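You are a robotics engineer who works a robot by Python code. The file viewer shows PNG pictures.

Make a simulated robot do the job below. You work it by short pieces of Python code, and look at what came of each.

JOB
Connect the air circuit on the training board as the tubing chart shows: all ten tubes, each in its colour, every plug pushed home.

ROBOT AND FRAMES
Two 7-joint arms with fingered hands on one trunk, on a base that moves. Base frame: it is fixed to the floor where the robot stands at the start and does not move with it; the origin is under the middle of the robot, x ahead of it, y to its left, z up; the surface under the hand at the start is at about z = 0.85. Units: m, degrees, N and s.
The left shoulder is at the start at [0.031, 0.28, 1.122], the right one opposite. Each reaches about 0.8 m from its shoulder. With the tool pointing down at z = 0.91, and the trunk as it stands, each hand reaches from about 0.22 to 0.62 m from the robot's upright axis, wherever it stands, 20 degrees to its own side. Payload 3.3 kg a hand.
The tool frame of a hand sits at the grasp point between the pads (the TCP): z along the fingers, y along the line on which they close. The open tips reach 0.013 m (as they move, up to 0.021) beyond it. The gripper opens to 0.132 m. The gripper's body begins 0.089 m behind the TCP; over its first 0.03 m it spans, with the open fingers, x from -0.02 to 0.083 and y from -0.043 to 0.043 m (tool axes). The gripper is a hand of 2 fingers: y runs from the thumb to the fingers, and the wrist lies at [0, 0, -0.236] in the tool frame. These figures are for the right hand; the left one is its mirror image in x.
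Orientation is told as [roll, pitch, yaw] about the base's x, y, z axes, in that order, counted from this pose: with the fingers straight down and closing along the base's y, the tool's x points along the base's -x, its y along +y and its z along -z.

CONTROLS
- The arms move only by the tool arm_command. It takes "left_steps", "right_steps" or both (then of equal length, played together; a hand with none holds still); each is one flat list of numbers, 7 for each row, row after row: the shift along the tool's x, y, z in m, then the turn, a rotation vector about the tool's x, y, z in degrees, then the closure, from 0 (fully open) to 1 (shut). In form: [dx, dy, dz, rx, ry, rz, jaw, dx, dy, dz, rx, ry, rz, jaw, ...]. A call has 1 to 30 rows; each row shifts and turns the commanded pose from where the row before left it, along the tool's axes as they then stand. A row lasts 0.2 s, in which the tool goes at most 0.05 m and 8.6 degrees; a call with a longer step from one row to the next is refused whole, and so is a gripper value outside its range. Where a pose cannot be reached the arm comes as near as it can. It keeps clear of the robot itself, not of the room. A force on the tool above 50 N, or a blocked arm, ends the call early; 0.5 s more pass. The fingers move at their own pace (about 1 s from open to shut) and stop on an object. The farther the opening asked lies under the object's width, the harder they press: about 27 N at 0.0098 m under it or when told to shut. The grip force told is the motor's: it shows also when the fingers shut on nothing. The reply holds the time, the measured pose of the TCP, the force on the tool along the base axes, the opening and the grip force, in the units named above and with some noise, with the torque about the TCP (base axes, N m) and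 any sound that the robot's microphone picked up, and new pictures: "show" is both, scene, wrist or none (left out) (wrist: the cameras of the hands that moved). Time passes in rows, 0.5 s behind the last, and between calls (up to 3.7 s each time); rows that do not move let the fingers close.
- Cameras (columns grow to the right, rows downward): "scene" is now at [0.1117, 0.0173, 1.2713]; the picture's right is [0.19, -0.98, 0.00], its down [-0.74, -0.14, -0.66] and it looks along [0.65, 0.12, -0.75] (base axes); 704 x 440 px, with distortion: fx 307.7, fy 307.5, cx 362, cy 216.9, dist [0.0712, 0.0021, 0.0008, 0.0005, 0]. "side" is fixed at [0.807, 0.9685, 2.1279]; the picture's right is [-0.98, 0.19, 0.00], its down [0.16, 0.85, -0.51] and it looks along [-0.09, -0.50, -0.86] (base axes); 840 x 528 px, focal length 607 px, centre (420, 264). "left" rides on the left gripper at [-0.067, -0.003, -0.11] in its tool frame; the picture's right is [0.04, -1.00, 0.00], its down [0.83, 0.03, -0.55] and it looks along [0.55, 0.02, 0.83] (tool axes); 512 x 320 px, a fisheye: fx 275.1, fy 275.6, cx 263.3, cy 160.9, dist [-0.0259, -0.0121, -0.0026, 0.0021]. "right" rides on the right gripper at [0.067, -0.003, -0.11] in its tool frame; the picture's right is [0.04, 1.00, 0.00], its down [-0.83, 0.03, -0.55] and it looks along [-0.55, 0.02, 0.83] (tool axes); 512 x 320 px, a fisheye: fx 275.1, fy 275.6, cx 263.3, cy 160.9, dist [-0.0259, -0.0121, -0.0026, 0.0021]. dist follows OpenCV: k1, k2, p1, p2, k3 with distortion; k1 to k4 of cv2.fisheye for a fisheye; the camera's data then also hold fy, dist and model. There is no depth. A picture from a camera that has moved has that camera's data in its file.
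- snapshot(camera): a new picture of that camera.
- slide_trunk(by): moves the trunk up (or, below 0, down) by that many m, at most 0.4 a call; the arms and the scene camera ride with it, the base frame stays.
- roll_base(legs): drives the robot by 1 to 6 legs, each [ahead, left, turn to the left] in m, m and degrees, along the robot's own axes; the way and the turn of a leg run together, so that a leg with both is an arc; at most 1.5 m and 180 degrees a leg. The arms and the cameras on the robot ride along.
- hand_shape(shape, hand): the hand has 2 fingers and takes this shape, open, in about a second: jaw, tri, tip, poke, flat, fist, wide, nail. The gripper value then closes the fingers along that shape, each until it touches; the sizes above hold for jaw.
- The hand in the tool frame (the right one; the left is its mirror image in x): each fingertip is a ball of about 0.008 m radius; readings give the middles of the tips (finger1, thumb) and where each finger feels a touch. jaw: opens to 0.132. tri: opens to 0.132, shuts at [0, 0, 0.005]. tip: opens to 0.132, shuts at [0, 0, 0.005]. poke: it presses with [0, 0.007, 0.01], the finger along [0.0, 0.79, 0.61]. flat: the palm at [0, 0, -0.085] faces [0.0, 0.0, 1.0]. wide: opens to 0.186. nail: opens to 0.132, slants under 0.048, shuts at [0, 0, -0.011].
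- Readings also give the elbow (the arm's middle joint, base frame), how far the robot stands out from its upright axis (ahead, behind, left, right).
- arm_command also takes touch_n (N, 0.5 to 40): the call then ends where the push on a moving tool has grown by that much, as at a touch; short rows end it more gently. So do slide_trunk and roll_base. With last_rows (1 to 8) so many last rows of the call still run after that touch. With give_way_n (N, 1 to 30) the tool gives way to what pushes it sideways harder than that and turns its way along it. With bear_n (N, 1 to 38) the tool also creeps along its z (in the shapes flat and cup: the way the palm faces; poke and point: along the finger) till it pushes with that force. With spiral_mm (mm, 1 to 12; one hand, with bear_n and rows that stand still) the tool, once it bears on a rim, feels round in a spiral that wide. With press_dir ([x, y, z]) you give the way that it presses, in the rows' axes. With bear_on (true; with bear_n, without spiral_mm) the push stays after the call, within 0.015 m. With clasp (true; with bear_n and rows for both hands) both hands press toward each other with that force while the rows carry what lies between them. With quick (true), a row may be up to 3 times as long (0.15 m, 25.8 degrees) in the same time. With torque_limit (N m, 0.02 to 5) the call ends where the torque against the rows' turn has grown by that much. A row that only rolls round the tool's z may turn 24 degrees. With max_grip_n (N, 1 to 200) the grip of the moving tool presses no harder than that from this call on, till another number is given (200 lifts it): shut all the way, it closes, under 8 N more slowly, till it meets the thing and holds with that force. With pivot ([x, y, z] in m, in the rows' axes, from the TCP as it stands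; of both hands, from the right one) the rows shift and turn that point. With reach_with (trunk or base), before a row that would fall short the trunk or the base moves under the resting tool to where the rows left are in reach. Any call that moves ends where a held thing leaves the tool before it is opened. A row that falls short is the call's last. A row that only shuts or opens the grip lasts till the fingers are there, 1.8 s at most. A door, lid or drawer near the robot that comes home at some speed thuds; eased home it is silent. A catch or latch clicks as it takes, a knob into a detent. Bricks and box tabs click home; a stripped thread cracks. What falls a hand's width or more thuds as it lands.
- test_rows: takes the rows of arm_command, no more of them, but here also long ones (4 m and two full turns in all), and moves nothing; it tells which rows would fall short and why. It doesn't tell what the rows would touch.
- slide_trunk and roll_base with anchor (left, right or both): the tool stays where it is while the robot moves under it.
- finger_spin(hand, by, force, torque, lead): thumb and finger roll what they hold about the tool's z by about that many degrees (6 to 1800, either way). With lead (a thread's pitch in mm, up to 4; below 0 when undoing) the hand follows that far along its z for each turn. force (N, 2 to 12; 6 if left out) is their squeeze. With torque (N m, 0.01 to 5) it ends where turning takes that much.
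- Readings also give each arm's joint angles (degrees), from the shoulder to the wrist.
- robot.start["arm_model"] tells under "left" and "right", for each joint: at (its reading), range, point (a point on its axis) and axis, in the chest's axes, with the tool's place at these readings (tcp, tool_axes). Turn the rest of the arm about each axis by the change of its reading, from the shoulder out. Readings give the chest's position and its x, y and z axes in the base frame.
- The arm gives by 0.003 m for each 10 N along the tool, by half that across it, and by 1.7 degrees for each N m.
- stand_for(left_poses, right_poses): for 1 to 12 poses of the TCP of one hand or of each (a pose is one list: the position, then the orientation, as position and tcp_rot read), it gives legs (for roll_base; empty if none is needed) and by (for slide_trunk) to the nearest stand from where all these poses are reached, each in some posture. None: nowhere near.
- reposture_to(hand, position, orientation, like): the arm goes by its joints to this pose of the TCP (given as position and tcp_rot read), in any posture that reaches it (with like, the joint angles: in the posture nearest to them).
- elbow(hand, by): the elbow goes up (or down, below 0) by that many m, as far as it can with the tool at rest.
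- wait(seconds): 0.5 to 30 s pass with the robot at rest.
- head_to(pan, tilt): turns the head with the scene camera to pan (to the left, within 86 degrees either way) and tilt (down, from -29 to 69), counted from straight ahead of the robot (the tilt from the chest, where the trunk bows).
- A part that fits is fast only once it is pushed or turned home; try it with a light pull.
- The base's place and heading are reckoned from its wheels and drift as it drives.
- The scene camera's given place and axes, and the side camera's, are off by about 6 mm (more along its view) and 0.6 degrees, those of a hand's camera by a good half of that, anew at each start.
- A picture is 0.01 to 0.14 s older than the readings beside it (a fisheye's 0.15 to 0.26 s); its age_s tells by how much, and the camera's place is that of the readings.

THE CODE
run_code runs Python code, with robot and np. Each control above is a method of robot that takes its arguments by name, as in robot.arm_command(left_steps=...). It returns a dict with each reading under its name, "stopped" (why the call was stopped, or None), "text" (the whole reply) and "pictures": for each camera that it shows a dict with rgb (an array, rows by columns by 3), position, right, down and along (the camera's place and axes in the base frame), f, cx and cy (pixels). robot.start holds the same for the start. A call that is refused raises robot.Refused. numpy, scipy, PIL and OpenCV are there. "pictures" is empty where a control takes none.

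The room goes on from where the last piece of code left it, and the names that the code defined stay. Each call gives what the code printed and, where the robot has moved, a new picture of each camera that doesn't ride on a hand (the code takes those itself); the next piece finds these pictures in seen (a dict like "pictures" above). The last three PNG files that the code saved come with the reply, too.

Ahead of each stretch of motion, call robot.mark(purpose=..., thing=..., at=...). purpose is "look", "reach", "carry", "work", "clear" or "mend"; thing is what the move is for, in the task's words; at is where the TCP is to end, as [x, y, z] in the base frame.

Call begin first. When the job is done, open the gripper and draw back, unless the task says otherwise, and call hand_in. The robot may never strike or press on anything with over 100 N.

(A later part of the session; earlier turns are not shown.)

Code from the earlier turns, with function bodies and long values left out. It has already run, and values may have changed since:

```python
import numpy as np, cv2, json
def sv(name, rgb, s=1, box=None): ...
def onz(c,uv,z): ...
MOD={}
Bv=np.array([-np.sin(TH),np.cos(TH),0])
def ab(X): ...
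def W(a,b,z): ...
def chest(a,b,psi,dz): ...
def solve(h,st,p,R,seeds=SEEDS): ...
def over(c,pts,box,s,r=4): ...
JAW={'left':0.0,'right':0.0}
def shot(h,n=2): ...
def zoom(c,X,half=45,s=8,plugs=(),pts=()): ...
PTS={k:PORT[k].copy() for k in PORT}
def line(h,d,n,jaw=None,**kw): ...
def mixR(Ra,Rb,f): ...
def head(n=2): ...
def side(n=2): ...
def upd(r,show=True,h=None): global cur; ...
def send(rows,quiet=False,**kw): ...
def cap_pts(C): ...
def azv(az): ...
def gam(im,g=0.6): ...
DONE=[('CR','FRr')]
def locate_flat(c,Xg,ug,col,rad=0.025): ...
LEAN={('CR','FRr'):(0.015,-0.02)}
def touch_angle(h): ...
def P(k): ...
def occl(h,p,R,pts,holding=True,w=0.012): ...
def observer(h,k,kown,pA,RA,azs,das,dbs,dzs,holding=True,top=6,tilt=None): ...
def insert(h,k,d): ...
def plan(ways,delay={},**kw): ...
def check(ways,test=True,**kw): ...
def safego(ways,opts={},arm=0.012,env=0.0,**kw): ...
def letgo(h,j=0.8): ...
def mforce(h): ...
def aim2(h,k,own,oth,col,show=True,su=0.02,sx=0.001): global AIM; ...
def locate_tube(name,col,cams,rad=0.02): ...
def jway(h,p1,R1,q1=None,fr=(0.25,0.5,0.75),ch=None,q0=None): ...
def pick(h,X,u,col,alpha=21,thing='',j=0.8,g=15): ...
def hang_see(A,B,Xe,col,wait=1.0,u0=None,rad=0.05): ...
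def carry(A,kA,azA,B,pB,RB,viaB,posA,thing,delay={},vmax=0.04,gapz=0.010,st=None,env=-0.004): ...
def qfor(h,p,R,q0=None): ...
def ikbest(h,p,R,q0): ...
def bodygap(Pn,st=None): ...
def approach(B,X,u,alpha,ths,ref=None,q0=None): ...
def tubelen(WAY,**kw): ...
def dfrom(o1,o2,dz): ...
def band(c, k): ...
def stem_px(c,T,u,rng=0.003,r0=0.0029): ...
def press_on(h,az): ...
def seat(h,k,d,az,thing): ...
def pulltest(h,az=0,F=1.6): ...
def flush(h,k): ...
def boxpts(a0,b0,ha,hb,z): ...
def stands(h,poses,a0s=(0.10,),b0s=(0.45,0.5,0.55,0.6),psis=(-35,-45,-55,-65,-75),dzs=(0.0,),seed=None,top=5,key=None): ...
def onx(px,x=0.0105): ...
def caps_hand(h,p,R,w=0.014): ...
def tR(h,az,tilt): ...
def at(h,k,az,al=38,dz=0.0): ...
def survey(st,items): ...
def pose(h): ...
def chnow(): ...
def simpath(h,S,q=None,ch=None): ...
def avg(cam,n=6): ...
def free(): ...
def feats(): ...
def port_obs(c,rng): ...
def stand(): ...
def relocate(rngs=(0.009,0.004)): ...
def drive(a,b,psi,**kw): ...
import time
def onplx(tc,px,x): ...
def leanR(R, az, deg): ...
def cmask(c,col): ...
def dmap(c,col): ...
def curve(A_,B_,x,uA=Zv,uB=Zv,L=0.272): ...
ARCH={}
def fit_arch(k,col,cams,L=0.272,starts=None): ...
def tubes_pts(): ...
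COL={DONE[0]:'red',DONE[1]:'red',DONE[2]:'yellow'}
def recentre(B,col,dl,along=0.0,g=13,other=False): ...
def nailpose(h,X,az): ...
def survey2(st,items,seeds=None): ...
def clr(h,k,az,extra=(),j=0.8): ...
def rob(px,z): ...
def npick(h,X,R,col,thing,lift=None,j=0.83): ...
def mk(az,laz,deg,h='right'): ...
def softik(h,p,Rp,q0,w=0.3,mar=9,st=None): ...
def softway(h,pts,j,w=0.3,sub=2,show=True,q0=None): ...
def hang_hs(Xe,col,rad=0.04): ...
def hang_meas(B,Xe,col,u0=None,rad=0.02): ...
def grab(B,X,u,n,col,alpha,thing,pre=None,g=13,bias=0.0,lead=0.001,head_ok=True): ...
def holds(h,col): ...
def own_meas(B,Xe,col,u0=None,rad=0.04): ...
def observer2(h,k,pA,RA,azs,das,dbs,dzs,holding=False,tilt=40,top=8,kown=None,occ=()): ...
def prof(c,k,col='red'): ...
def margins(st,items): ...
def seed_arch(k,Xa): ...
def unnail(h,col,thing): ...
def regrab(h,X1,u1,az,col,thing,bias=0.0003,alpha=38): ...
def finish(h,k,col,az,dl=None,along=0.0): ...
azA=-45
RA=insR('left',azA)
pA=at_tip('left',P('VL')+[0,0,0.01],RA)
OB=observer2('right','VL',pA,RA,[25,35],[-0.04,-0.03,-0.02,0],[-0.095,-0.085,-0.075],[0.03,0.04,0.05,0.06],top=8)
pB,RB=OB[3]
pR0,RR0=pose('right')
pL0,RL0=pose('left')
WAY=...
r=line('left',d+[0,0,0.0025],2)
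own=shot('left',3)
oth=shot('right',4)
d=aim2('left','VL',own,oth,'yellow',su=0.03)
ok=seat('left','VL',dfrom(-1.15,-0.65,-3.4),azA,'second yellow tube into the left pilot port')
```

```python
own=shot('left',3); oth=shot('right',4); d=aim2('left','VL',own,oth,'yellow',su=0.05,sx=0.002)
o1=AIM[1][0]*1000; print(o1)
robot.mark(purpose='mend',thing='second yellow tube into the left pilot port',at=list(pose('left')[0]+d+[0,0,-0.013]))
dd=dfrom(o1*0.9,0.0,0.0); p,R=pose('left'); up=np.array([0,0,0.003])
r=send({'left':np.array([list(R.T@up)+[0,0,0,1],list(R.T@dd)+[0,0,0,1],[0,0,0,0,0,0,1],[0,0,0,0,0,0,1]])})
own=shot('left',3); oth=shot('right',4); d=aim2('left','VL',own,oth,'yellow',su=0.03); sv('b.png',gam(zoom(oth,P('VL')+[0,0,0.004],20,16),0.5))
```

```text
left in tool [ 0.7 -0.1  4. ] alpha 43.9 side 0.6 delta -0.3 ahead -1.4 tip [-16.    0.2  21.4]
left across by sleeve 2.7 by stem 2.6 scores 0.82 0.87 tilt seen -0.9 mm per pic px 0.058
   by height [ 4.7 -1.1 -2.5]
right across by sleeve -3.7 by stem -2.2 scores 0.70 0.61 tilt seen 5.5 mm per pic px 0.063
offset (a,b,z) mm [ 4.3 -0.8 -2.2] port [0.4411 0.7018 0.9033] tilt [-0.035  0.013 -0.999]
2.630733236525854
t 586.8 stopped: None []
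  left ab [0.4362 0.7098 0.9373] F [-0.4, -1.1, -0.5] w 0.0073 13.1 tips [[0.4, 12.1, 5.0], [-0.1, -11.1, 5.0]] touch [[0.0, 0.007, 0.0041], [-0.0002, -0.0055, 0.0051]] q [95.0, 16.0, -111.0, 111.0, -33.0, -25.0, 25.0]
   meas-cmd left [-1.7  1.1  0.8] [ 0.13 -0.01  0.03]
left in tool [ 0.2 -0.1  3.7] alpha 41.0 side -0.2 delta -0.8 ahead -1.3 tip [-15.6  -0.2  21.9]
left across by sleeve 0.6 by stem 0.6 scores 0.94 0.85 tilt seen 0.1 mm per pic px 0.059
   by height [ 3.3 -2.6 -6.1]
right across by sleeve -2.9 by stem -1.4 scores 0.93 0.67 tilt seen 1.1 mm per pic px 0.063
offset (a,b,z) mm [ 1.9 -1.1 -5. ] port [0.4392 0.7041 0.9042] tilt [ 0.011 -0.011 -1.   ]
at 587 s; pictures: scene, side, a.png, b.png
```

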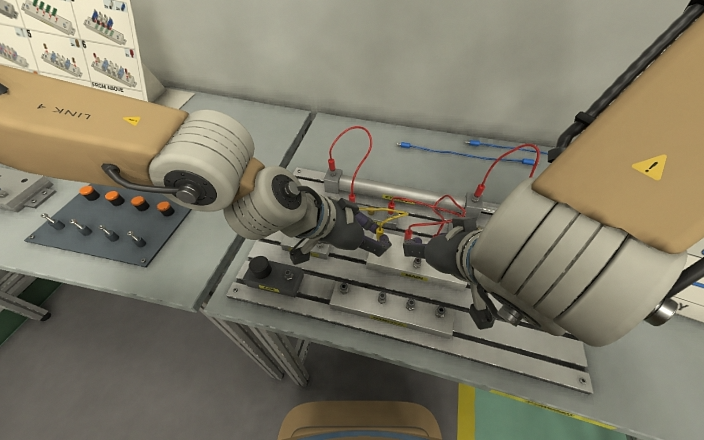

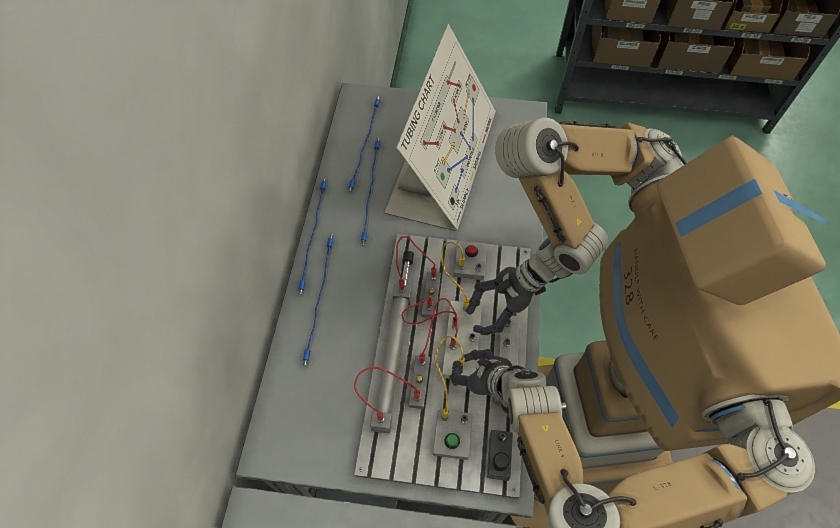

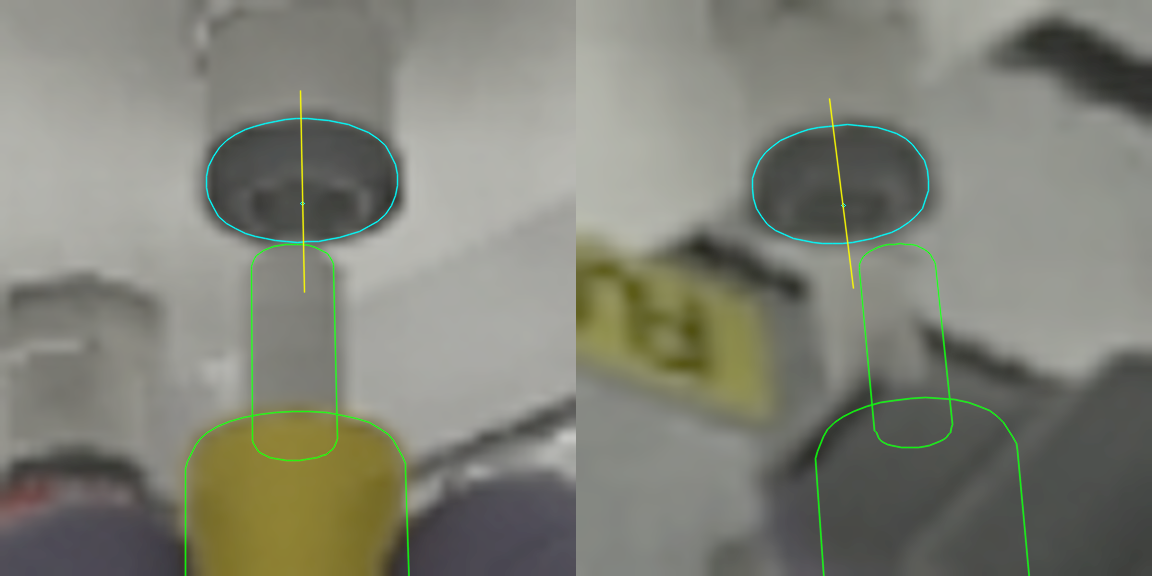

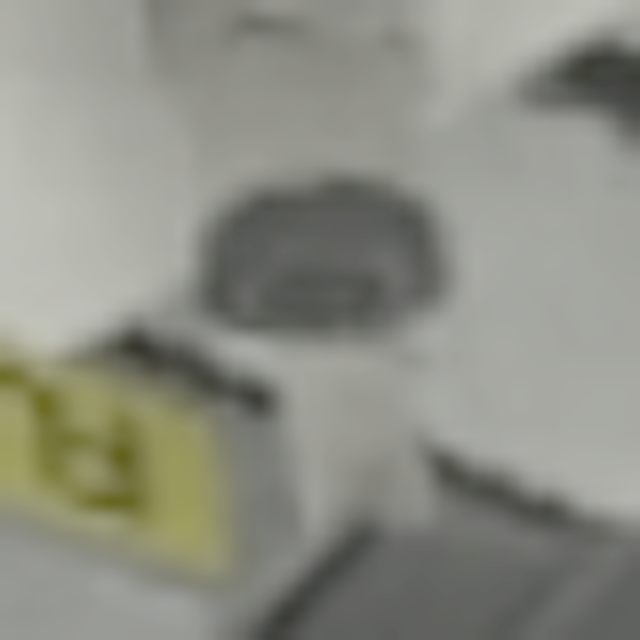

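```python
ok=seat('left','VL',dfrom(0.35,-0.5,-4.5),azA,'second yellow tube into the left pilot port'); print(ok)
sv('b.png',np.hstack([flush('left','VL'),flush('right','VL')])); prof(shot('left',4),'VL','yellow')
```

```text
t 589.0 stopped: stopped in row 8 (left hand): the force on the tool changed by as much as was asked; the commanded pose now lies on the row's line, as far along as the tool got []
  left ab [0.4371 0.7073 0.9268] F [0.3, 0.4, -4.0] w 0.0063 13.5 tips [[-0.1, 13.5, 5.4], [-0.3, -10.1, 5.3]] touch [[0.0004, 0.008, 0.0045], [0.0, -0.0054, 0.0057]] q [94.0, 16.0, -111.0, 110.0, -32.0, -25.0, 24.0]
depth 6.1
t 590.9 stopped: None ['heard: snap']
  left ab [0.4374 0.7069 0.9188] F [2.2, -0.4, 14.7] w 0.0078 25.8 tips [[-0.1, 12.3, 4.8], [-0.7, -10.2, 4.0]] touch [[0.0004, 0.008, 0.005], [0.0004, -0.0058, 0.0044]] q [92.0, 17.0, -112.0, 109.0, -30.0, -26.0, 21.0]
sank 7.5
snap True
pull from 0.5 end [3.1, -1.8, 0.5] stopped stopped in row 3 ( rose 1.1
HOLDS
True
left VL band mm 2.5 el -24 dist 0.141
at 593 s; pictures: scene, side, b.png
```

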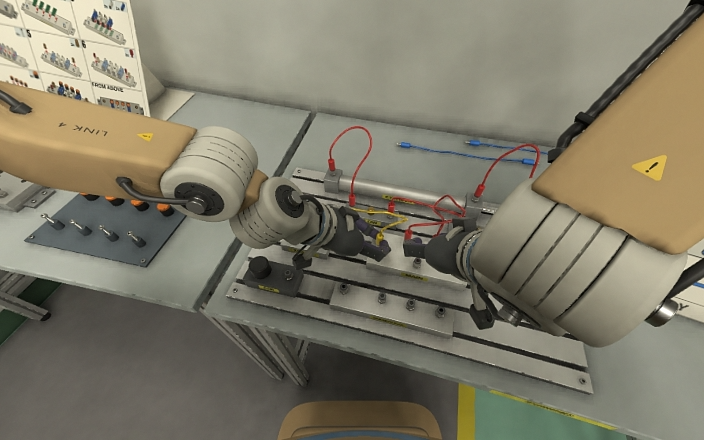

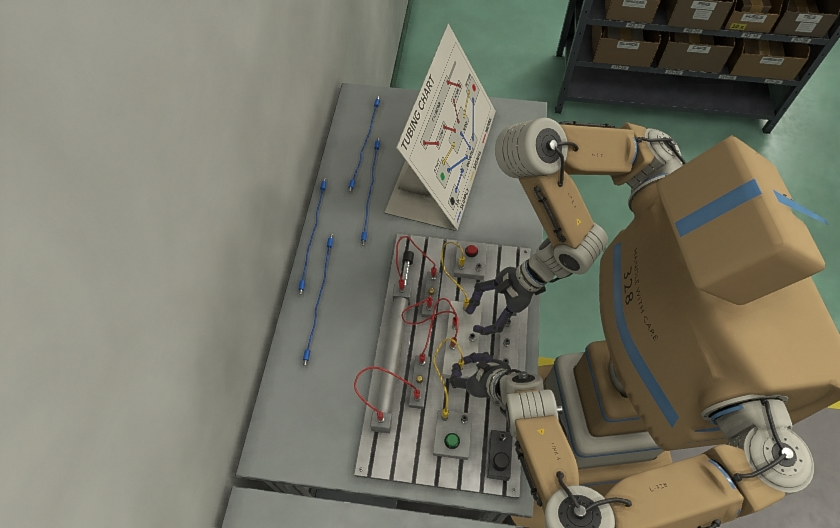

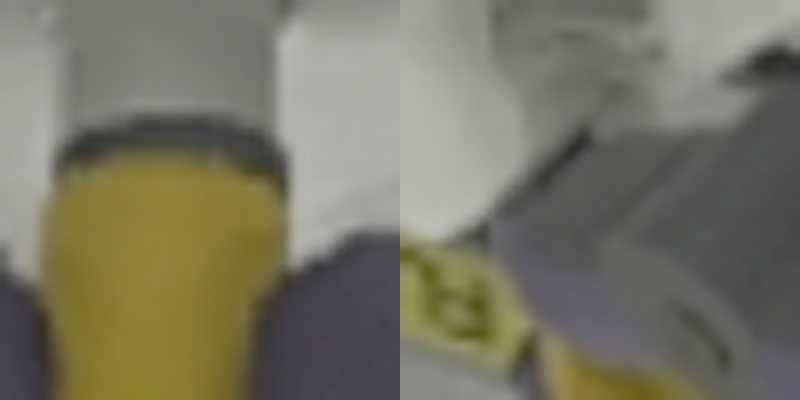

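```python
DONE.append(('Sf','VL')); COL[DONE[-1]]='yellow'; LEAN[DONE[-1]]=(0.04,-0.06)
S_=side(4); H=head(4); st=stand(); O=W(st[0],st[1],0); f_,l_=azv(st[2]),azv(st[2]+90)
sv('a.png',np.hstack([gam(over(S_,[],(520,330,720,528),4),0.6),gam(over(S_,[],(350,0,450,198),4),0.7)]))
sv('b.png',gam(over(H,[],(190,290,490,440),5),0.55))
```

```text
at 593 s; pictures: a.png, b.png
```

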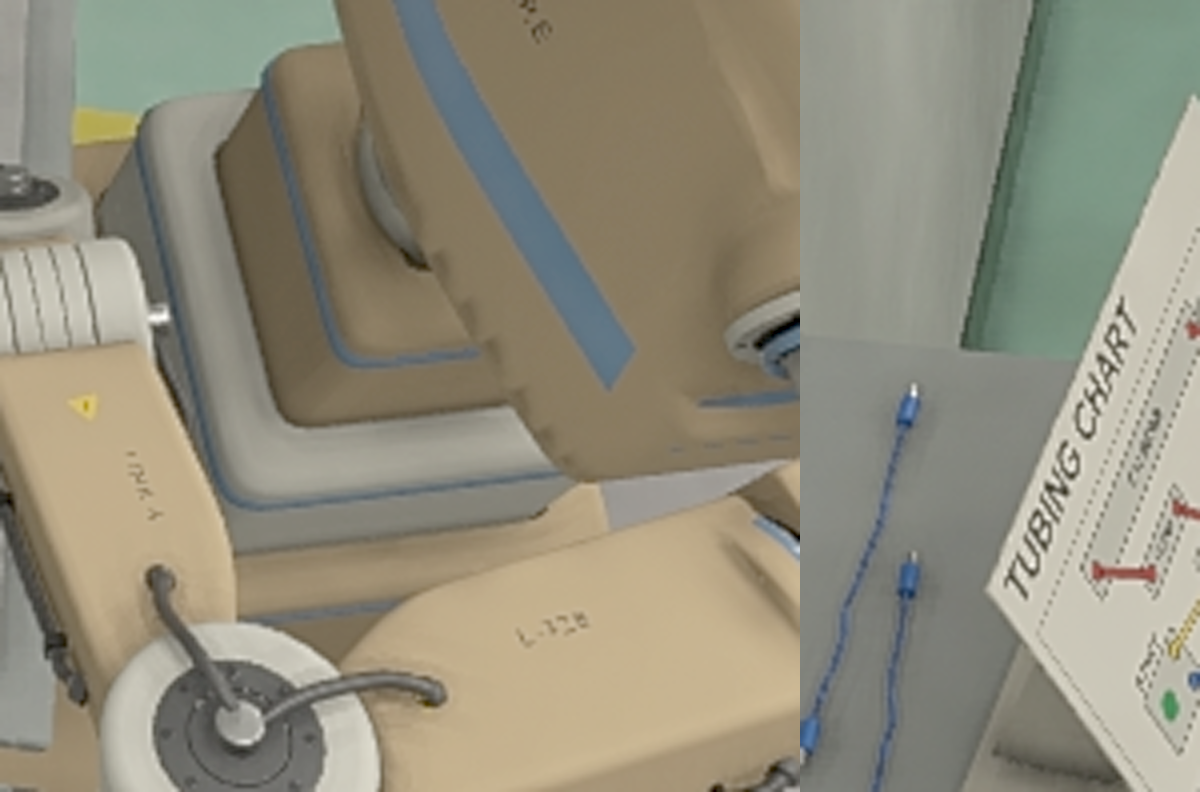

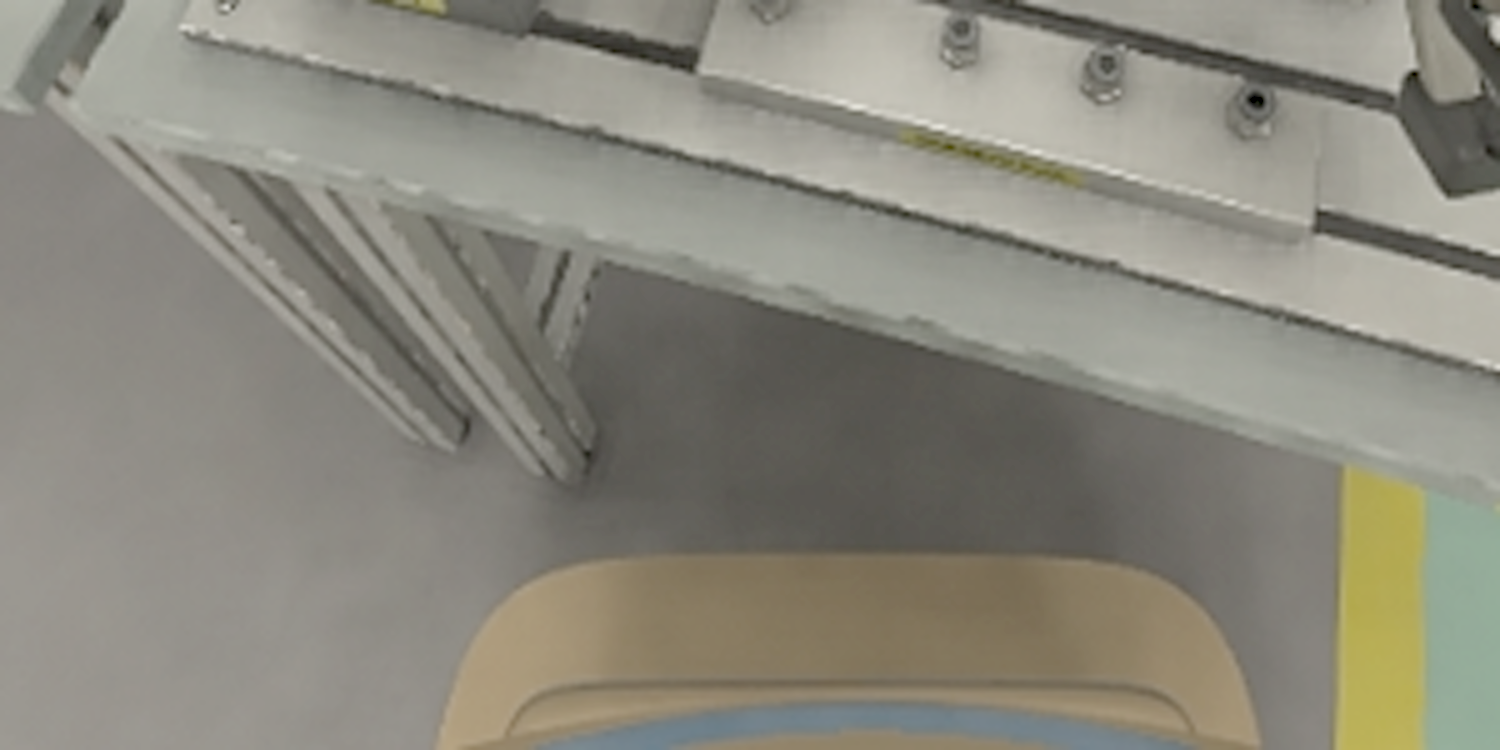

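```python
def hb(px,z): return onz(H,(np.array(px)+.5)/5-.5+[190,290],z)[0]
for z in(0.1,0.2,0.3):
    print(z,[np.array([(hb(p,z)-O)@f_,(hb(p,z)-O)@l_]).round(3).tolist() for p in[(850,552),(600,560),(500,605),(440,745),(1100,560),(1200,610),(1258,745)]])
print('leg',[ab(hb(p,0)).round(3).tolist() for p in[(575,487),(540,475),(598,445),(455,448)]])
for p in[(1035,0),(962,345),(1055,0),(985,345)]: print('wall base',ab(onz(S_,(np.array(p)-[800,0]+.5)/4-.5+[350,0],0)[0]).round(3))
for p in[(341,84),(237,475)]: print('table back edge',ab(onz(S_,np.array(p,float),0.85)[0]).round(3))
print(ab(S_['position']))
```

```text
0.1 [[0.268, -0.001], [0.263, 0.174], [0.238, 0.239], [0.165, 0.266], [0.265, -0.176], [0.238, -0.242], [0.166, -0.269]]
0.2 [[0.255, -0.001], [0.251, 0.161], [0.228, 0.221], [0.16, 0.245], [0.252, -0.162], [0.227, -0.223], [0.162, -0.248]]
0.3 [[0.242, -0.0], [0.238, 0.147], [0.217, 0.202], [0.155, 0.225], [0.24, -0.148], [0.216, -0.204], [0.157, -0.226]]
leg [[0.299, 0.921, 0.0], [0.3, 0.951, 0.0], [0.33, 0.914, 0.0], [0.302, 1.022, 0.0]]
wall base [ 0.904 -1.678  0.   ]
wall base [ 0.898 -1.023  0.   ]
wall base [ 0.877 -1.682  0.   ]
wall base [ 0.871 -1.026  0.   ]
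table back edge [ 0.869 -0.13   0.85 ]
table back edge [0.858 0.978 0.85 ]
[0.4672 1.1737 2.1219]
at 593 s; pictures: none, as the robot has not moved
```

```python
def leggap(st):
    O_=np.array(st[:2]); t=np.radians(st[2]); Rm=np.array([[np.cos(t),np.sin(t)],[-np.sin(t),np.cos(t)]]); L=np.array([[.298,b] for b in np.arange(.912,1.07,.01)]); X=np.abs((L-O_)@Rm.T)
    return round(float((np.linalg.norm(np.maximum(X-[.16,.15],0),axis=1)-.10).min()),3)
def blueitems(kR,kL,azR,azL):
    A_,B_=ab(P(kR)),ab(P(kL)); m=(A_+B_)/2
    return [('R'+kR,'right',at('right',kR,azR)),('L'+kL,'left',at('left',kL,azL)),('Lobs','left',(W(A_[0]-.015,A_[1]+.085,.975),tR('left',azL,40))),('Robs','right',(W(B_[0]-.085,B_[1]-.005,.975),tR('right',azR,40))),
      ('Ltop','left',(W(m[0]+.04,m[1]+.08,1.28),tR('left',-75,20))),('Rlow','right',(W(m[0]+.06,m[1]+.01,1.03),tR('right',azR+5,35))),('Rtop','right',(W(m[0]-.02,m[1]-.01,1.24),tR('right',azR+15,12))),('Llow','left',(W(m[0]+.04,m[1]+.02,1.02),tR('left',azL,52)))]
it=blueitems('Rn','M4',10,-75)
for st in[(.02,.62,-30,.1),(.02,.68,-30,.1),(-.02,.68,-25,.1),(.02,.72,-38,.1),(-.03,.72,-35,.1)]: print(leggap(st),end=' '); margins(st,it)
for st in[(.11,.58,-45,.1),(.11,.55,-40,.1),(.10,.6,-50,.1)]: print(leggap(st),end=' '); survey2(st,[('B1l','left',nailpose('left',PTS['B1l'],-88))])
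```

```text
0.142 (0.02, 0.62, -30, 0.1) RRn 25/0.40/0.13 | LM4 NO/0.21/0.02 | Lobs 5/0.25/0.08 | Robs NO/0.29/-0.04 | Ltop 8/0.39/0.16 | Rlow 10/0.43/0.12 | Rtop 2/0.50/0.14 | Llow 1/0.23/0.09
0.09 (0.02, 0.68, -30, 0.1) RRn 29/0.39/0.16 | LM4 4/0.25/0.03 | Lobs 16/0.29/0.10 | Robs 0/0.25/-0.04 | Ltop 12/0.42/0.17 | Rlow 21/0.41/0.15 | Rtop 9/0.48/0.17 | Llow 10/0.27/0.09
0.097 (-0.02, 0.68, -25, 0.1) RRn 29/0.41/0.19 | LM4 15/0.29/0.09 | Lobs 29/0.34/0.15 | Robs 3/0.27/-0.02 | Ltop 15/0.46/0.21 | Rlow 22/0.43/0.18 | Rtop 7/0.50/0.20 | Llow 24/0.32/0.15
0.072 (0.02, 0.72, -38, 0.1) RRn 33/0.43/0.19 | LM4 4/0.25/0.03 | Lobs 14/0.29/0.10 | Robs 7/0.26/-0.02 | Ltop 10/0.41/0.16 | Rlow 18/0.44/0.17 | Rtop 4/0.51/0.19 | Llow 8/0.26/0.09
0.095 (-0.03, 0.72, -35, 0.1) RRn 29/0.46/0.23 | LM4 13/0.28/0.08 | Lobs 26/0.33/0.15 | Robs 15/0.29/0.02 | Ltop 12/0.45/0.21 | Rlow 14/0.48/0.21 | Rtop 0/0.54/0.23 | Llow 20/0.31/0.14
0.118 stand (0.11, 0.58, -45, 0.1)
   B1l d 0.469 m 11 [91, 63, -108, 64, -73, 8, -40] arm {'chart': 0.37, 'tubes': 0.13} hand {'chart': 0.386, 'tubes': 0.115, 'wall': 0.05}
0.148 stand (0.11, 0.55, -40, 0.1)
   B1l d 0.484 m 12 [91, 56, -109, 56, -72, 11, -46] arm {'chart': 0.37, 'tubes': 0.13} hand {'chart': 0.386, 'tubes': 0.115, 'wall': 0.05}
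0.102 stand (0.1, 0.6, -50, 0.1)
   B1l d 0.465 m 11 [90, 69, -106, 66, -73, 6, -39] arm {'chart': 0.37, 'tubes': 0.13} hand {'chart': 0.386, 'tubes': 0.115, 'wall': 0.05}
at 593 s; pictures: none, as the robot has not moved
```

```python
def stand_score(st,items):
    c=chest(*st); sc=[]; 
    for nm,h,(p,R) in items:
        d=np.linalg.norm(p-0.236*R[:,2]-c[0]-c[1]@MOD[h]['pt'][1])
        if d<0.24 or d>0.5: return -99,None
    for nm,h,(p,R) in items:
        s=solve(h,st,p,R,seeds=[np.array([95,15,-100,105,-55,-25,50.])])
        if not s: return -99,None
        sc.append(min(s[0][0],bodygap(cap_pts(caps_hand(h,p,R)),c)*400))
    return min(sc),[round(x) for x in sc]
def best_stands(items,b0s,top=4):
    out=[]
    for a0 in(-0.10,-0.06,-0.02):
        for b0 in b0s:
            for psi in(-40,-30,-20,-10,0):
                st=(a0,round(b0,2),psi,.1)
                if leggap(st)<0.04: continue
                s,sc=stand_score(st,items)
                if sc: out.append((s,st,sc))
    out.sort(key=lambda x:-x[0])
    for x in out[:top]: print('  ',x[1],x[2],leggap(x[1]))
t0=time.time()
for kR,kL,azR,azL,b0s in[('Rn','M4',15,-70,(.56,.62,.68,.74)),('VP','M3',5,-75,(.66,.72,.78,.84)),('Sn','M2',10,-70,(.74,.8,.86,.92)),('M1','AIR',5,-70,(.8,.86,.92,.98))]:
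    print(kR,kL); best_stands(blueitems(kR,kL,azR,azL)[:4],b0s)
print(time.time()-t0)
```

```text
Rn M4
   (-0.1, 0.68, -20, 0.1) [33, 33, 32, 19] 0.145
   (-0.06, 0.74, -30, 0.1) [34, 26, 29, 18] 0.089
   (-0.1, 0.74, -20, 0.1) [35, 33, 33, 17] 0.114
   (-0.1, 0.68, -10, 0.1) [31, 34, 31, 13] 0.142
VP M3
   (-0.1, 0.78, -20, 0.1) [20, 34, 33, 17] 0.102
   (-0.06, 0.84, -30, 0.1) [22, 30, 27, 15] 0.046
   (-0.1, 0.84, -20, 0.1) [28, 33, 33, 14] 0.096
   (-0.06, 0.78, -30, 0.1) [13, 26, 18, 14] 0.066
Sn M2
   (-0.1, 0.92, -20, 0.1) [16, 25, 32, 13] 0.096
   (-0.06, 0.92, -30, 0.1) [8, 29, 11, 15] 0.044
   (-0.1, 0.8, -10, 0.1) [6, 34, 33, 10] 0.114
   (-0.1, 0.74, 0, 0.1) [6, 34, 32, 6] 0.139
M1 AIR
   (-0.1, 0.98, -30, 0.1) [28, 28, 23, 17] 0.084
   (-0.1, 0.98, -20, 0.1) [25, 32, 29, 17] 0.096
   (-0.06, 0.98, -30, 0.1) [26, 22, 17, 11] 0.044
   (-0.1, 0.98, -40, 0.1) [18, 16, 11, 12] 0.079
11.677919149398804
at 593 s; pictures: none, as the robot has not moved
```

```python
def top_search(sts,ps,h='left',azs=(-50,-75,-100),top=6):
    out=[]
    for p in ps:
        for az in azs:
            for laz in(-90,-45,0):
                for t in(20,35,48):
                    R=mk(az,laz,t,h); ms=[]
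                    if ab(R[:,0])[2]*(1 if h=='right' else -1)<-0.55: continue
                    for st in sts:
                        c=chest(*st); d=np.linalg.norm(p-0.236*R[:,2]-c[0]-c[1]@MOD[h]['pt'][1])
                        if d>0.5 or d<0.245: break
                        s=solve(h,st,p,R,seeds=[np.array([145,40,-100,110,-70,35,30.])])
                        if not s: break
                        ms.append((round(s[0][0]),s[0][1].round().astype(int).tolist()))
                    else: out.append((min(m[0] for m in ms),ab(p).round(2).tolist(),az,laz,t,ms))
    out.sort(key=lambda x:-x[0])
    for x in out[:top]: print(x)
top_search([(.11,.58,-45,.1),(-.08,.69,-20,.1)],[W(a,b,1.275) for a in(.36,.42) for b in(.58,.66)])
```

```text
(5, [0.36, 0.58, 1.27], -50, -90, 35, [(5, [158, 51, -53, 139, -75, 62, 121]), (22, [141, 16, -102, 73, -62, 47, 49])])
(2, [0.36, 0.66, 1.27], -50, -90, 35, [(2, [165, 62, -44, 139, -82, 80, 116]), (18, [144, 31, -101, 86, -66, 48, 46])])
at 593 s; pictures: none, as the robot has not moved
```

```python
def relpose(st,r,az,z): return W(st[0],st[1],z)+r*azv(st[2]+az)
st=stand(); pRe=relpose(st,.39,-3,1.085); RRe=tR('right',st[2]+35,35); pLe=relpose(st,.45,40,1.16); RLe=tR('left',st[2]-45,15); print(ab(pRe),ab(pLe))
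robot.mark(purpose='clear',thing='second yellow tube, pilot plug',at=list(pLe)); letgo('left')
pR0,RR0=pose('right'); pL0,RL0=pose('left')
WAY={'left':[(pL0-0.03*azv(-45)+[0,0,0.025],RL0,0.8),(W(.37,.80,1.05),mixR(RL0,RLe,.3),0.8),(pLe,RLe,0.8)],'right':[(pRe,RRe,0.8)]}
r=safego(WAY,vmax=0.04,env=-0.002,delay={'right':3})
if r:
    H=head(3); S_=side(3); fit_arch(('Sf','VL'),'yellow',[H,S_])
    pts=list(np.vstack([ARCH[k] for k in DONE[-2:]])); sv('a.png',np.hstack([over(H,pts,(260,100,520,300),3,2),over(S_,pts,(330,240,560,440),3,2)]))
    Xs,us=locate_flat(S_,PTS['B1l'],Bv,'blue',0.02)
```

```text
[0.4192 0.7113 1.085 ] [0.3014 1.0011 1.16  ]
left q [ 147.   51. -109.  117.  -82.   37.   23.] ikerr 0.0 {'chart': (0.373, 0), 'table': (0.064, 0), 'wall': (0.429, 0), 'parts': (0.017, 0), 'tubes': (0.007, 0)}
right q [ 126.   12. -100.  121.  -61.   -7.   78.] ikerr 0.0 {'chart': (0.268, 0), 'table': (0.108, 0), 'wall': (0.434, 8), 'parts': (0.055, 0), 'tubes': (0.028, 0)}
arm-arm 0.039 at 0 of 13 end 0.247
   ['every row is in reach']
t 597.9 stopped: None []
  left ab [0.3011 1.0022 1.1607] F [-0.2, -0.2, 0.1] w 0.0284 0.2 tips [[0.4, 20.5, 4.8], [-0.4, -22.1, 4.4]] touch None q [153.0, 50.0, -116.0, 119.0, -77.0, 39.0, 25.0]
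  right ab [0.4194 0.7097 1.0846] F [0.3, 0.7, 0.5] w 0.0259 0.0 tips [[0.6, 20.6, 5.2], [-0.5, -20.8, 5.6]] touch None q [129.0, 12.0, -103.0, 123.0, -58.0, -6.0, 79.0]
   meas-cmd left [-2.6  0.7  1.5] [0.28 0.14 0.14]
   meas-cmd right [-2.5 -0.1 -3.6] [-0.18 -0.31  0.23]
  err left [-2.  -1.5  0. ] 0.25
  err right [-0.7 -2.3 -0.5] 0.08
('Sf', 'VL') cost 71.3 top [0.478 0.69  0.981] mid [0.495 0.718 0.947]
plug [0.7769 0.7097 0.8562] dir [-0.065  0.998  0.   ] r,L 0.0062 0.0242 n 29 rms px 0.53
at 598 s; pictures: scene, side, a.png
```

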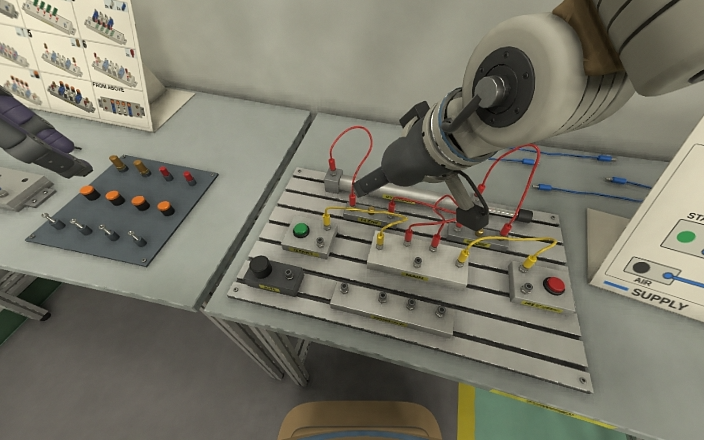

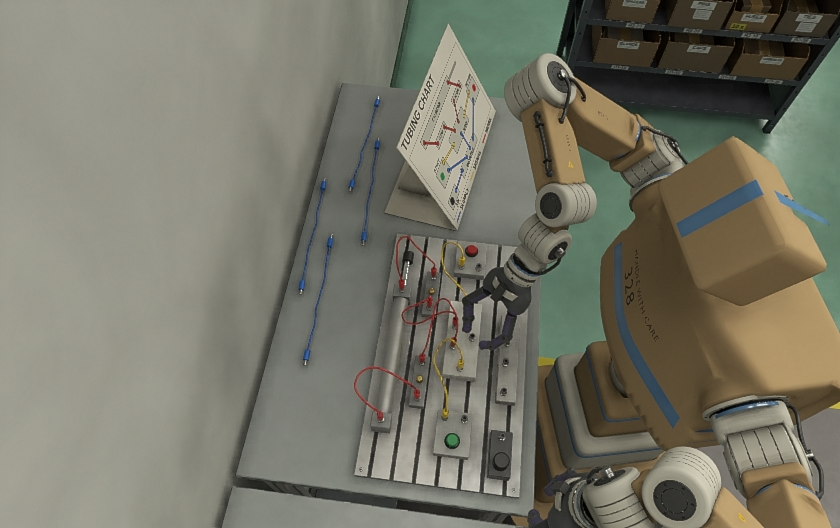

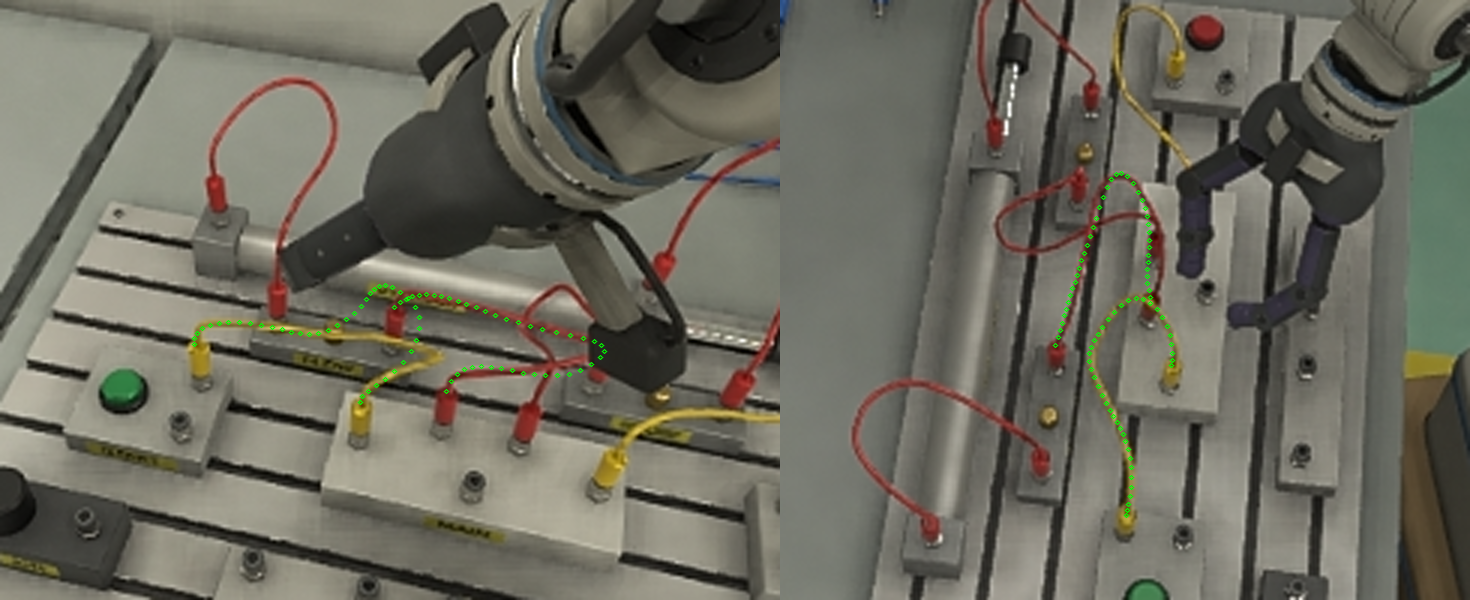

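```python
X=Xs.copy(); u=Bv.copy()
robot.mark(purpose='reach',thing='first blue tube, left plug',at=list(X))
r=upd(robot.hand_shape(shape='nail',hand='left'),False); JAW['left']=0.0
r=drive(.11,.58,-45); print(np.round(stand(),3))
Rg=tR('left',-88,0); pp=X+[0,0,0.045]
way=softway('left',[(W(.67,.61,1.11),mk(-88,-40,14,'left')),(W(.755,.68,0.99),mk(-88,-40,5,'left')),(pp,Rg,9)],0.83)
WAY={'left':way}; res=check(WAY,vmax=0.04)
```

```text
leg [  0.09   -0.037 -58.898]
t 602.3 stopped: None []
  left ab [0.5552 0.5345 1.1598] F [-0.1, 0.2, -0.3] w 0.1318 0.0 tips [[0.2, 73.0, 5.3], [-0.5, -75.3, 4.2]] touch None q [153.0, 50.0, -116.0, 119.0, -77.0, 38.0, 25.0]
  right ab [0.3628 0.2868 1.0848] F [0.9, -0.1, 0.0] w 0.0259 0.0 tips [[0.6, 20.6, 5.2], [-0.5, -20.8, 5.6]] touch None q [129.0, 12.0, -103.0, 123.0, -58.0, -6.0, 79.0]
[  0.106   0.581 -46.102]
[0.67 0.61 1.11] z [ 0.26 -0.16 -0.95] x [ 0.09 -0.98  0.19] [161, 56, -140, 119, -78, 19, 14]
[0.755 0.68  0.99 ] z [ 0.21 -0.11 -0.97] x [ 0.17 -0.97  0.15] [140, 72, -139, 100, -76, 4, -10]
[0.777 0.71  0.901] z [ 0. -0. -1.] x [ 0.04 -1.    0.  ] [114, 61, -138, 71, -67, 19, -33]
left q [ 105.   63. -122.   67.  -75.   13.  -38.] ikerr 0.0001 {'chart': (0.231, 0), 'table': (0.037, 12), 'wall': (0.05, 12), 'parts': (0.12, 12), 'tubes': (0.103, 2)}
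arm-arm 0.259 at 0 of 13 end 0.353
   ['every row is in reach']
at 602 s; pictures: scene, side
```

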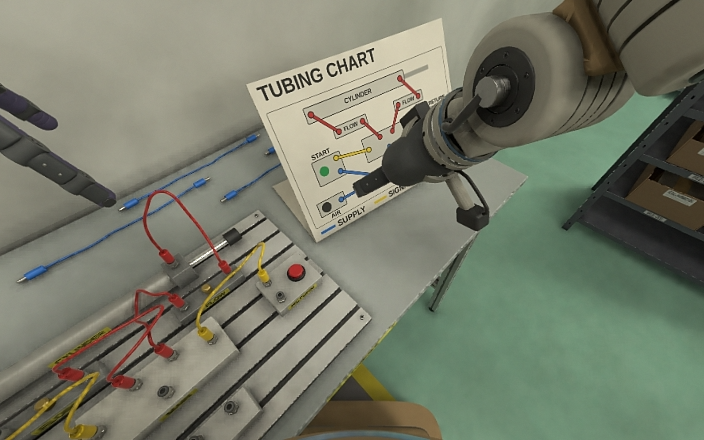

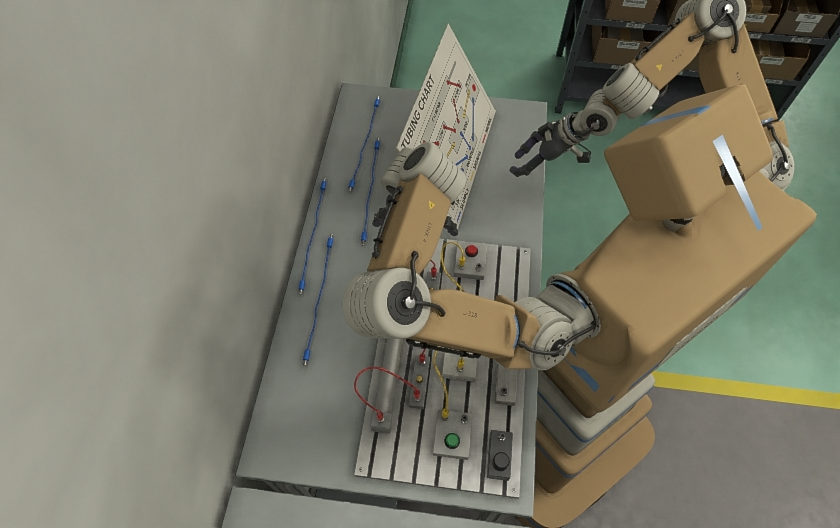

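```python
r=safego(WAY,vmax=0.04)
C=shot('left',3); X2,u2=locate_flat(C,X,u,'blue',0.015); sv('b.png',over(C,[X2],(0,0,512,320),2))
if np.linalg.norm(X2-X)<0.012:
    azp=np.degrees(np.arctan2(-ab(u2)[1],-ab(u2)[0])); Rg=tR('left',azp,0)
    npick('left',X2,Rg,'blue','first blue tube, left plug',lift=W(0,-0.004,0.024))
    st=stand(); pT=relpose(st,.455,17,1.285); print(ab(pT))
    way=softway('left',[(W(.775,.68,.97),mk(azp,-40,8,'left')),(W(.755,.63,1.12),mk(azp,-40,20,'left')),(W(.68,.61,1.27),mk(-90,-60,28,'left')),(W(.54,.55,1.32),mk(-92,-80,28,'left')),(pT,mk(-95,-90,24,'left'))],1)
    WAY={'left':way}; res=check(WAY,vmax=0.04)
```

```text
left q [ 105.   63. -122.   67.  -75.   13.  -38.] ikerr 0.0001 {'chart': (0.231, 0), 'table': (0.037, 12), 'wall': (0.05, 12), 'parts': (0.12, 12), 'tubes': (0.103, 2)}
arm-arm 0.259 at 0 of 13 end 0.353
   ['every row is in reach']
t 605.5 stopped: None []
  left ab [0.7772 0.7101 0.9018] F [1.3, -0.6, 0.2] w 0.0224 0.0 tips [[0.8, 19.4, -11.2], [0.1, -20.4, -10.6]] touch None q [112.0, 63.0, -132.0, 72.0, -70.0, 16.0, -34.0]
   meas-cmd left [-0.3 -1.1 -0.9] [-0.05  0.02  0.08]
  err left [-0.3 -1.1 -0.9] 0.09
plug [0.778  0.7035 0.8562] dir [-0.008  1.     0.   ] r,L 0.0062 0.0242 n 86 rms px 0.19
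t 607.1 stopped: None []
  left ab [0.7787 0.7066 0.8527] F [0.5, -0.2, 0.8] w 0.0225 0.0 tips [[0.8, 19.4, -11.2], [0.1, -20.4, -10.6]] touch None q [100.0, 61.0, -126.0, 67.0, -66.0, 14.0, -36.0]
   meas-cmd left [0.1 0.5 1. ] [ 0.29 -0.12  0.05]
  err left [0.4 1.6 2. ] 0.37
t 610.7 stopped: None []
  left ab [0.7783 0.7047 0.8485] F [0.7, 0.1, 3.0] w 0.0077 7.3 tips [[0.4, 10.3, -11.2], [0.3, -12.8, -12.6]] touch [[0.0002, 0.0045, -0.0085], [-0.0001, -0.0072, -0.01]] q [99.0, 61.0, -126.0, 67.0, -65.0, 14.0, -36.0]
t 611.7 stopped: None []
  left ab [0.779  0.7028 0.8732] F [-0.6, 0.1, 0.0] w 0.0068 10.1 tips [[0.4, 10.3, -11.2], [0.3, -12.8, -12.6]] touch [[-0.0001, 0.005, -0.0078], [-0.0001, -0.0069, -0.0078]] q [103.0, 61.0, -125.0, 68.0, -69.0, 14.0, -36.0]
   meas-cmd left [ 3.1  0.9 -2.3] [-0.1  -0.08 -0.01]
left in tool [ 0.9 -2.1 -6.8] alpha 87.7 side -0.5 delta -12.0 ahead -1.4 tip [-23.2  -2.3  -5.9]
[0.5032 0.3595 1.285 ]
[0.775 0.68  0.97 ] z [ 0.03 -0.16 -0.99] x [-0.   -0.99  0.16] [124, 66, -131, 75, -76, 19, -36]
[0.755 0.63  1.12 ] z [ 0.11 -0.5  -0.86] x [-0.1  -0.87  0.49] [158, 72, -139, 87, -78, 27, -33]
[0.68 0.61 1.27] z [ 0.05 -0.94 -0.34] x [-0.27 -0.34  0.9 ] [156, 97, -100, 103, -76, 35, -26]
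[0.54 0.55 1.32] z [-0.15 -0.8  -0.58] x [-0.27 -0.54  0.8 ] [161, 74, -97, 113, -75, 47, 5]
[0.503 0.36  1.285] z [-0.06 -0.62 -0.78] x [-0.2  -0.76  0.62] [144, 34, -99, 95, -65, 34, 23]
left q [141.  34. -94.  94. -69.  32.  22.] ikerr 0.0003 {'chart': (0.2, 22), 'table': (0.02, 0), 'wall': (0.051, 0), 'parts': (0.118, 0), 'tubes': (0.119, 2)}
arm-arm 0.18 at 22 of 23 end 0.18
   ['left hand would fall short: row 11 (row 11: joint 1, 5 at its end (1 is at the shoulder); short by 0.023 m and 5.0 degrees; another posture of the arm reaches the last pose; with reach_with the robot looks for a place from which the rows are in reach)']
at 612 s; pictures: scene, side, b.png, a.png
```

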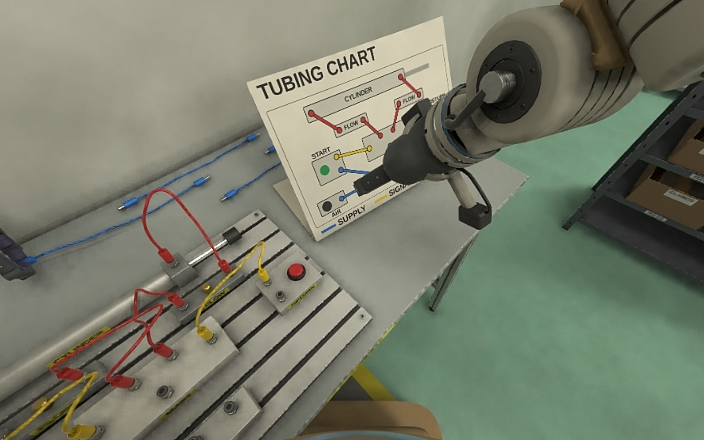

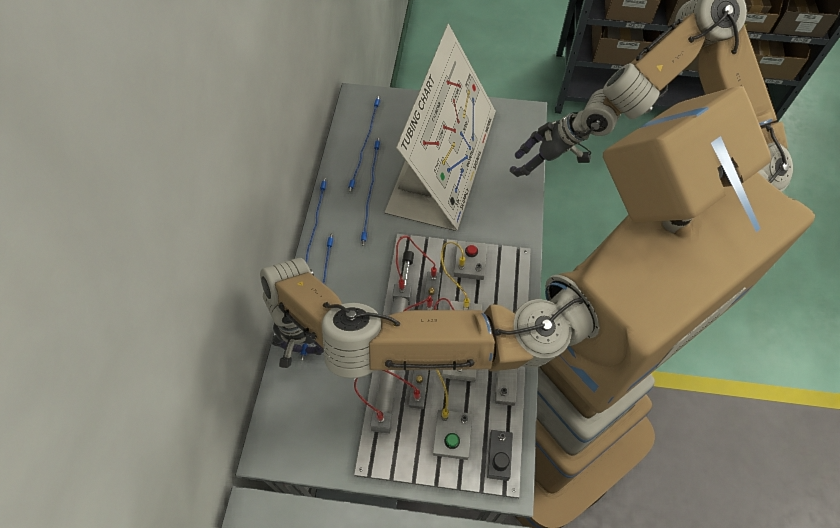

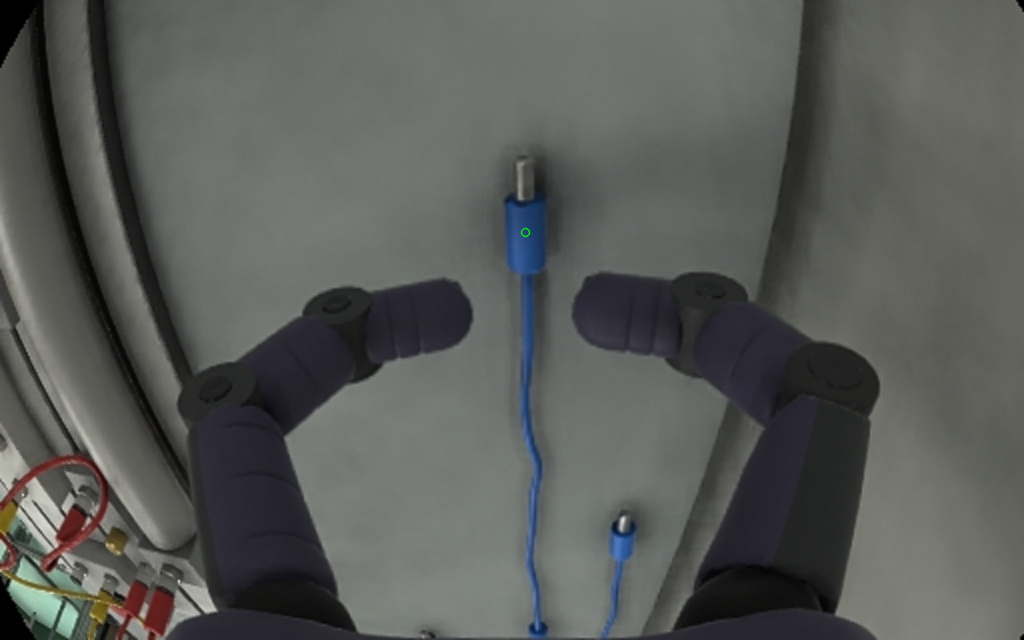

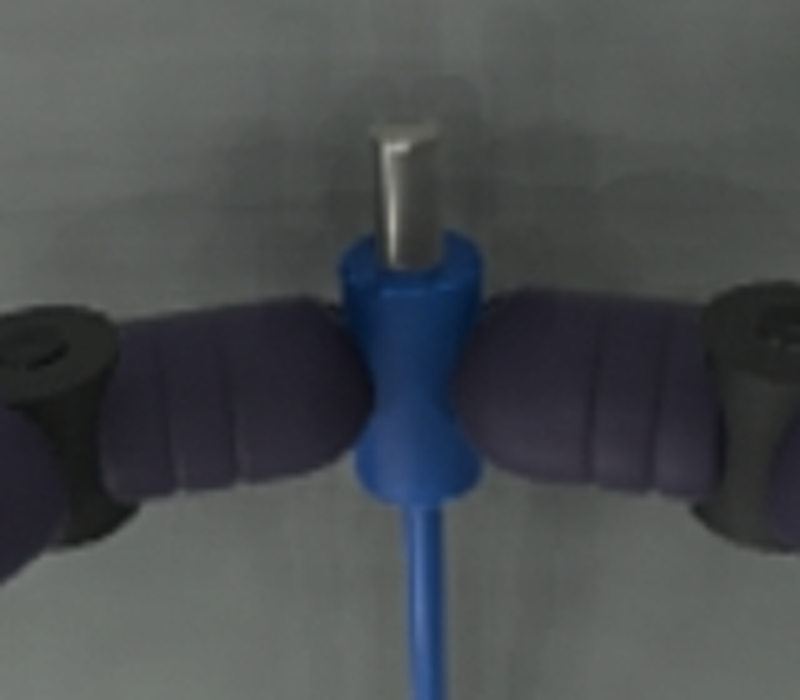

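```python
pT=W(.515,.42,1.285)
way=softway('left',[(W(.777,.665,.97),mk(azp,-50,10,'left')),(W(.77,.57,1.11),mk(azp,-50,22,'left')),(W(.72,.49,1.24),mk(-90,-60,28,'left')),(W(.61,.46,1.305),mk(-92,-80,28,'left')),(pT,mk(-95,-90,24,'left'))],1)
WAY={'left':way}; robot.mark(purpose='carry',thing='first blue tube',at=list(pT))
r=safego(WAY,vmax=0.04)
```

```text
[0.777 0.665 0.97 ] z [ 0.03 -0.18 -0.98] x [-0.01 -0.98  0.18] [121, 66, -126, 75, -75, 18, -36]
[0.77 0.57 1.11] z [ 0.15 -0.39 -0.91] x [-0.12 -0.92  0.37] [139, 60, -125, 82, -75, 23, -27]
[0.72 0.49 1.24] z [ 0.21 -0.52 -0.83] x [-0.17 -0.85  0.49] [149, 48, -120, 82, -75, 29, -13]
[0.61  0.46  1.305] z [ 0.07 -0.56 -0.83] x [-0.16 -0.82  0.54] [158, 40, -117, 86, -75, 43, 1]
[0.515 0.42  1.285] z [-0.04 -0.42 -0.91] x [-0.17 -0.89  0.42] [154, 28, -111, 88, -75, 50, 13]
left q [ 154.   28. -111.   88.  -75.   50.   13.] ikerr 0.0 {'chart': (0.216, 18), 'table': (0.02, 0), 'wall': (0.051, 0), 'parts': (0.118, 0), 'tubes': (0.12, 0)}
arm-arm 0.212 at 18 of 19 end 0.212
   ['every row is in reach']
t 616.3 stopped: None []
  left ab [0.5183 0.4214 1.2872] F [-0.3, 0.0, -0.2] w 0.0067 9.8 tips [[0.4, 10.3, -11.2], [0.3, -12.8, -12.6]] touch [[0.0011, 0.0044, -0.0071], [0.0005, -0.0068, -0.008]] q [156.0, 28.0, -113.0, 88.0, -73.0, 51.0, 14.0]
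   meas-cmd left [ 5.   0.6 -0.5] [-0.12  0.31 -0.17]
  err left [ 2.8 -0.8  2. ] 0.42
at 617 s; pictures: scene, side
```

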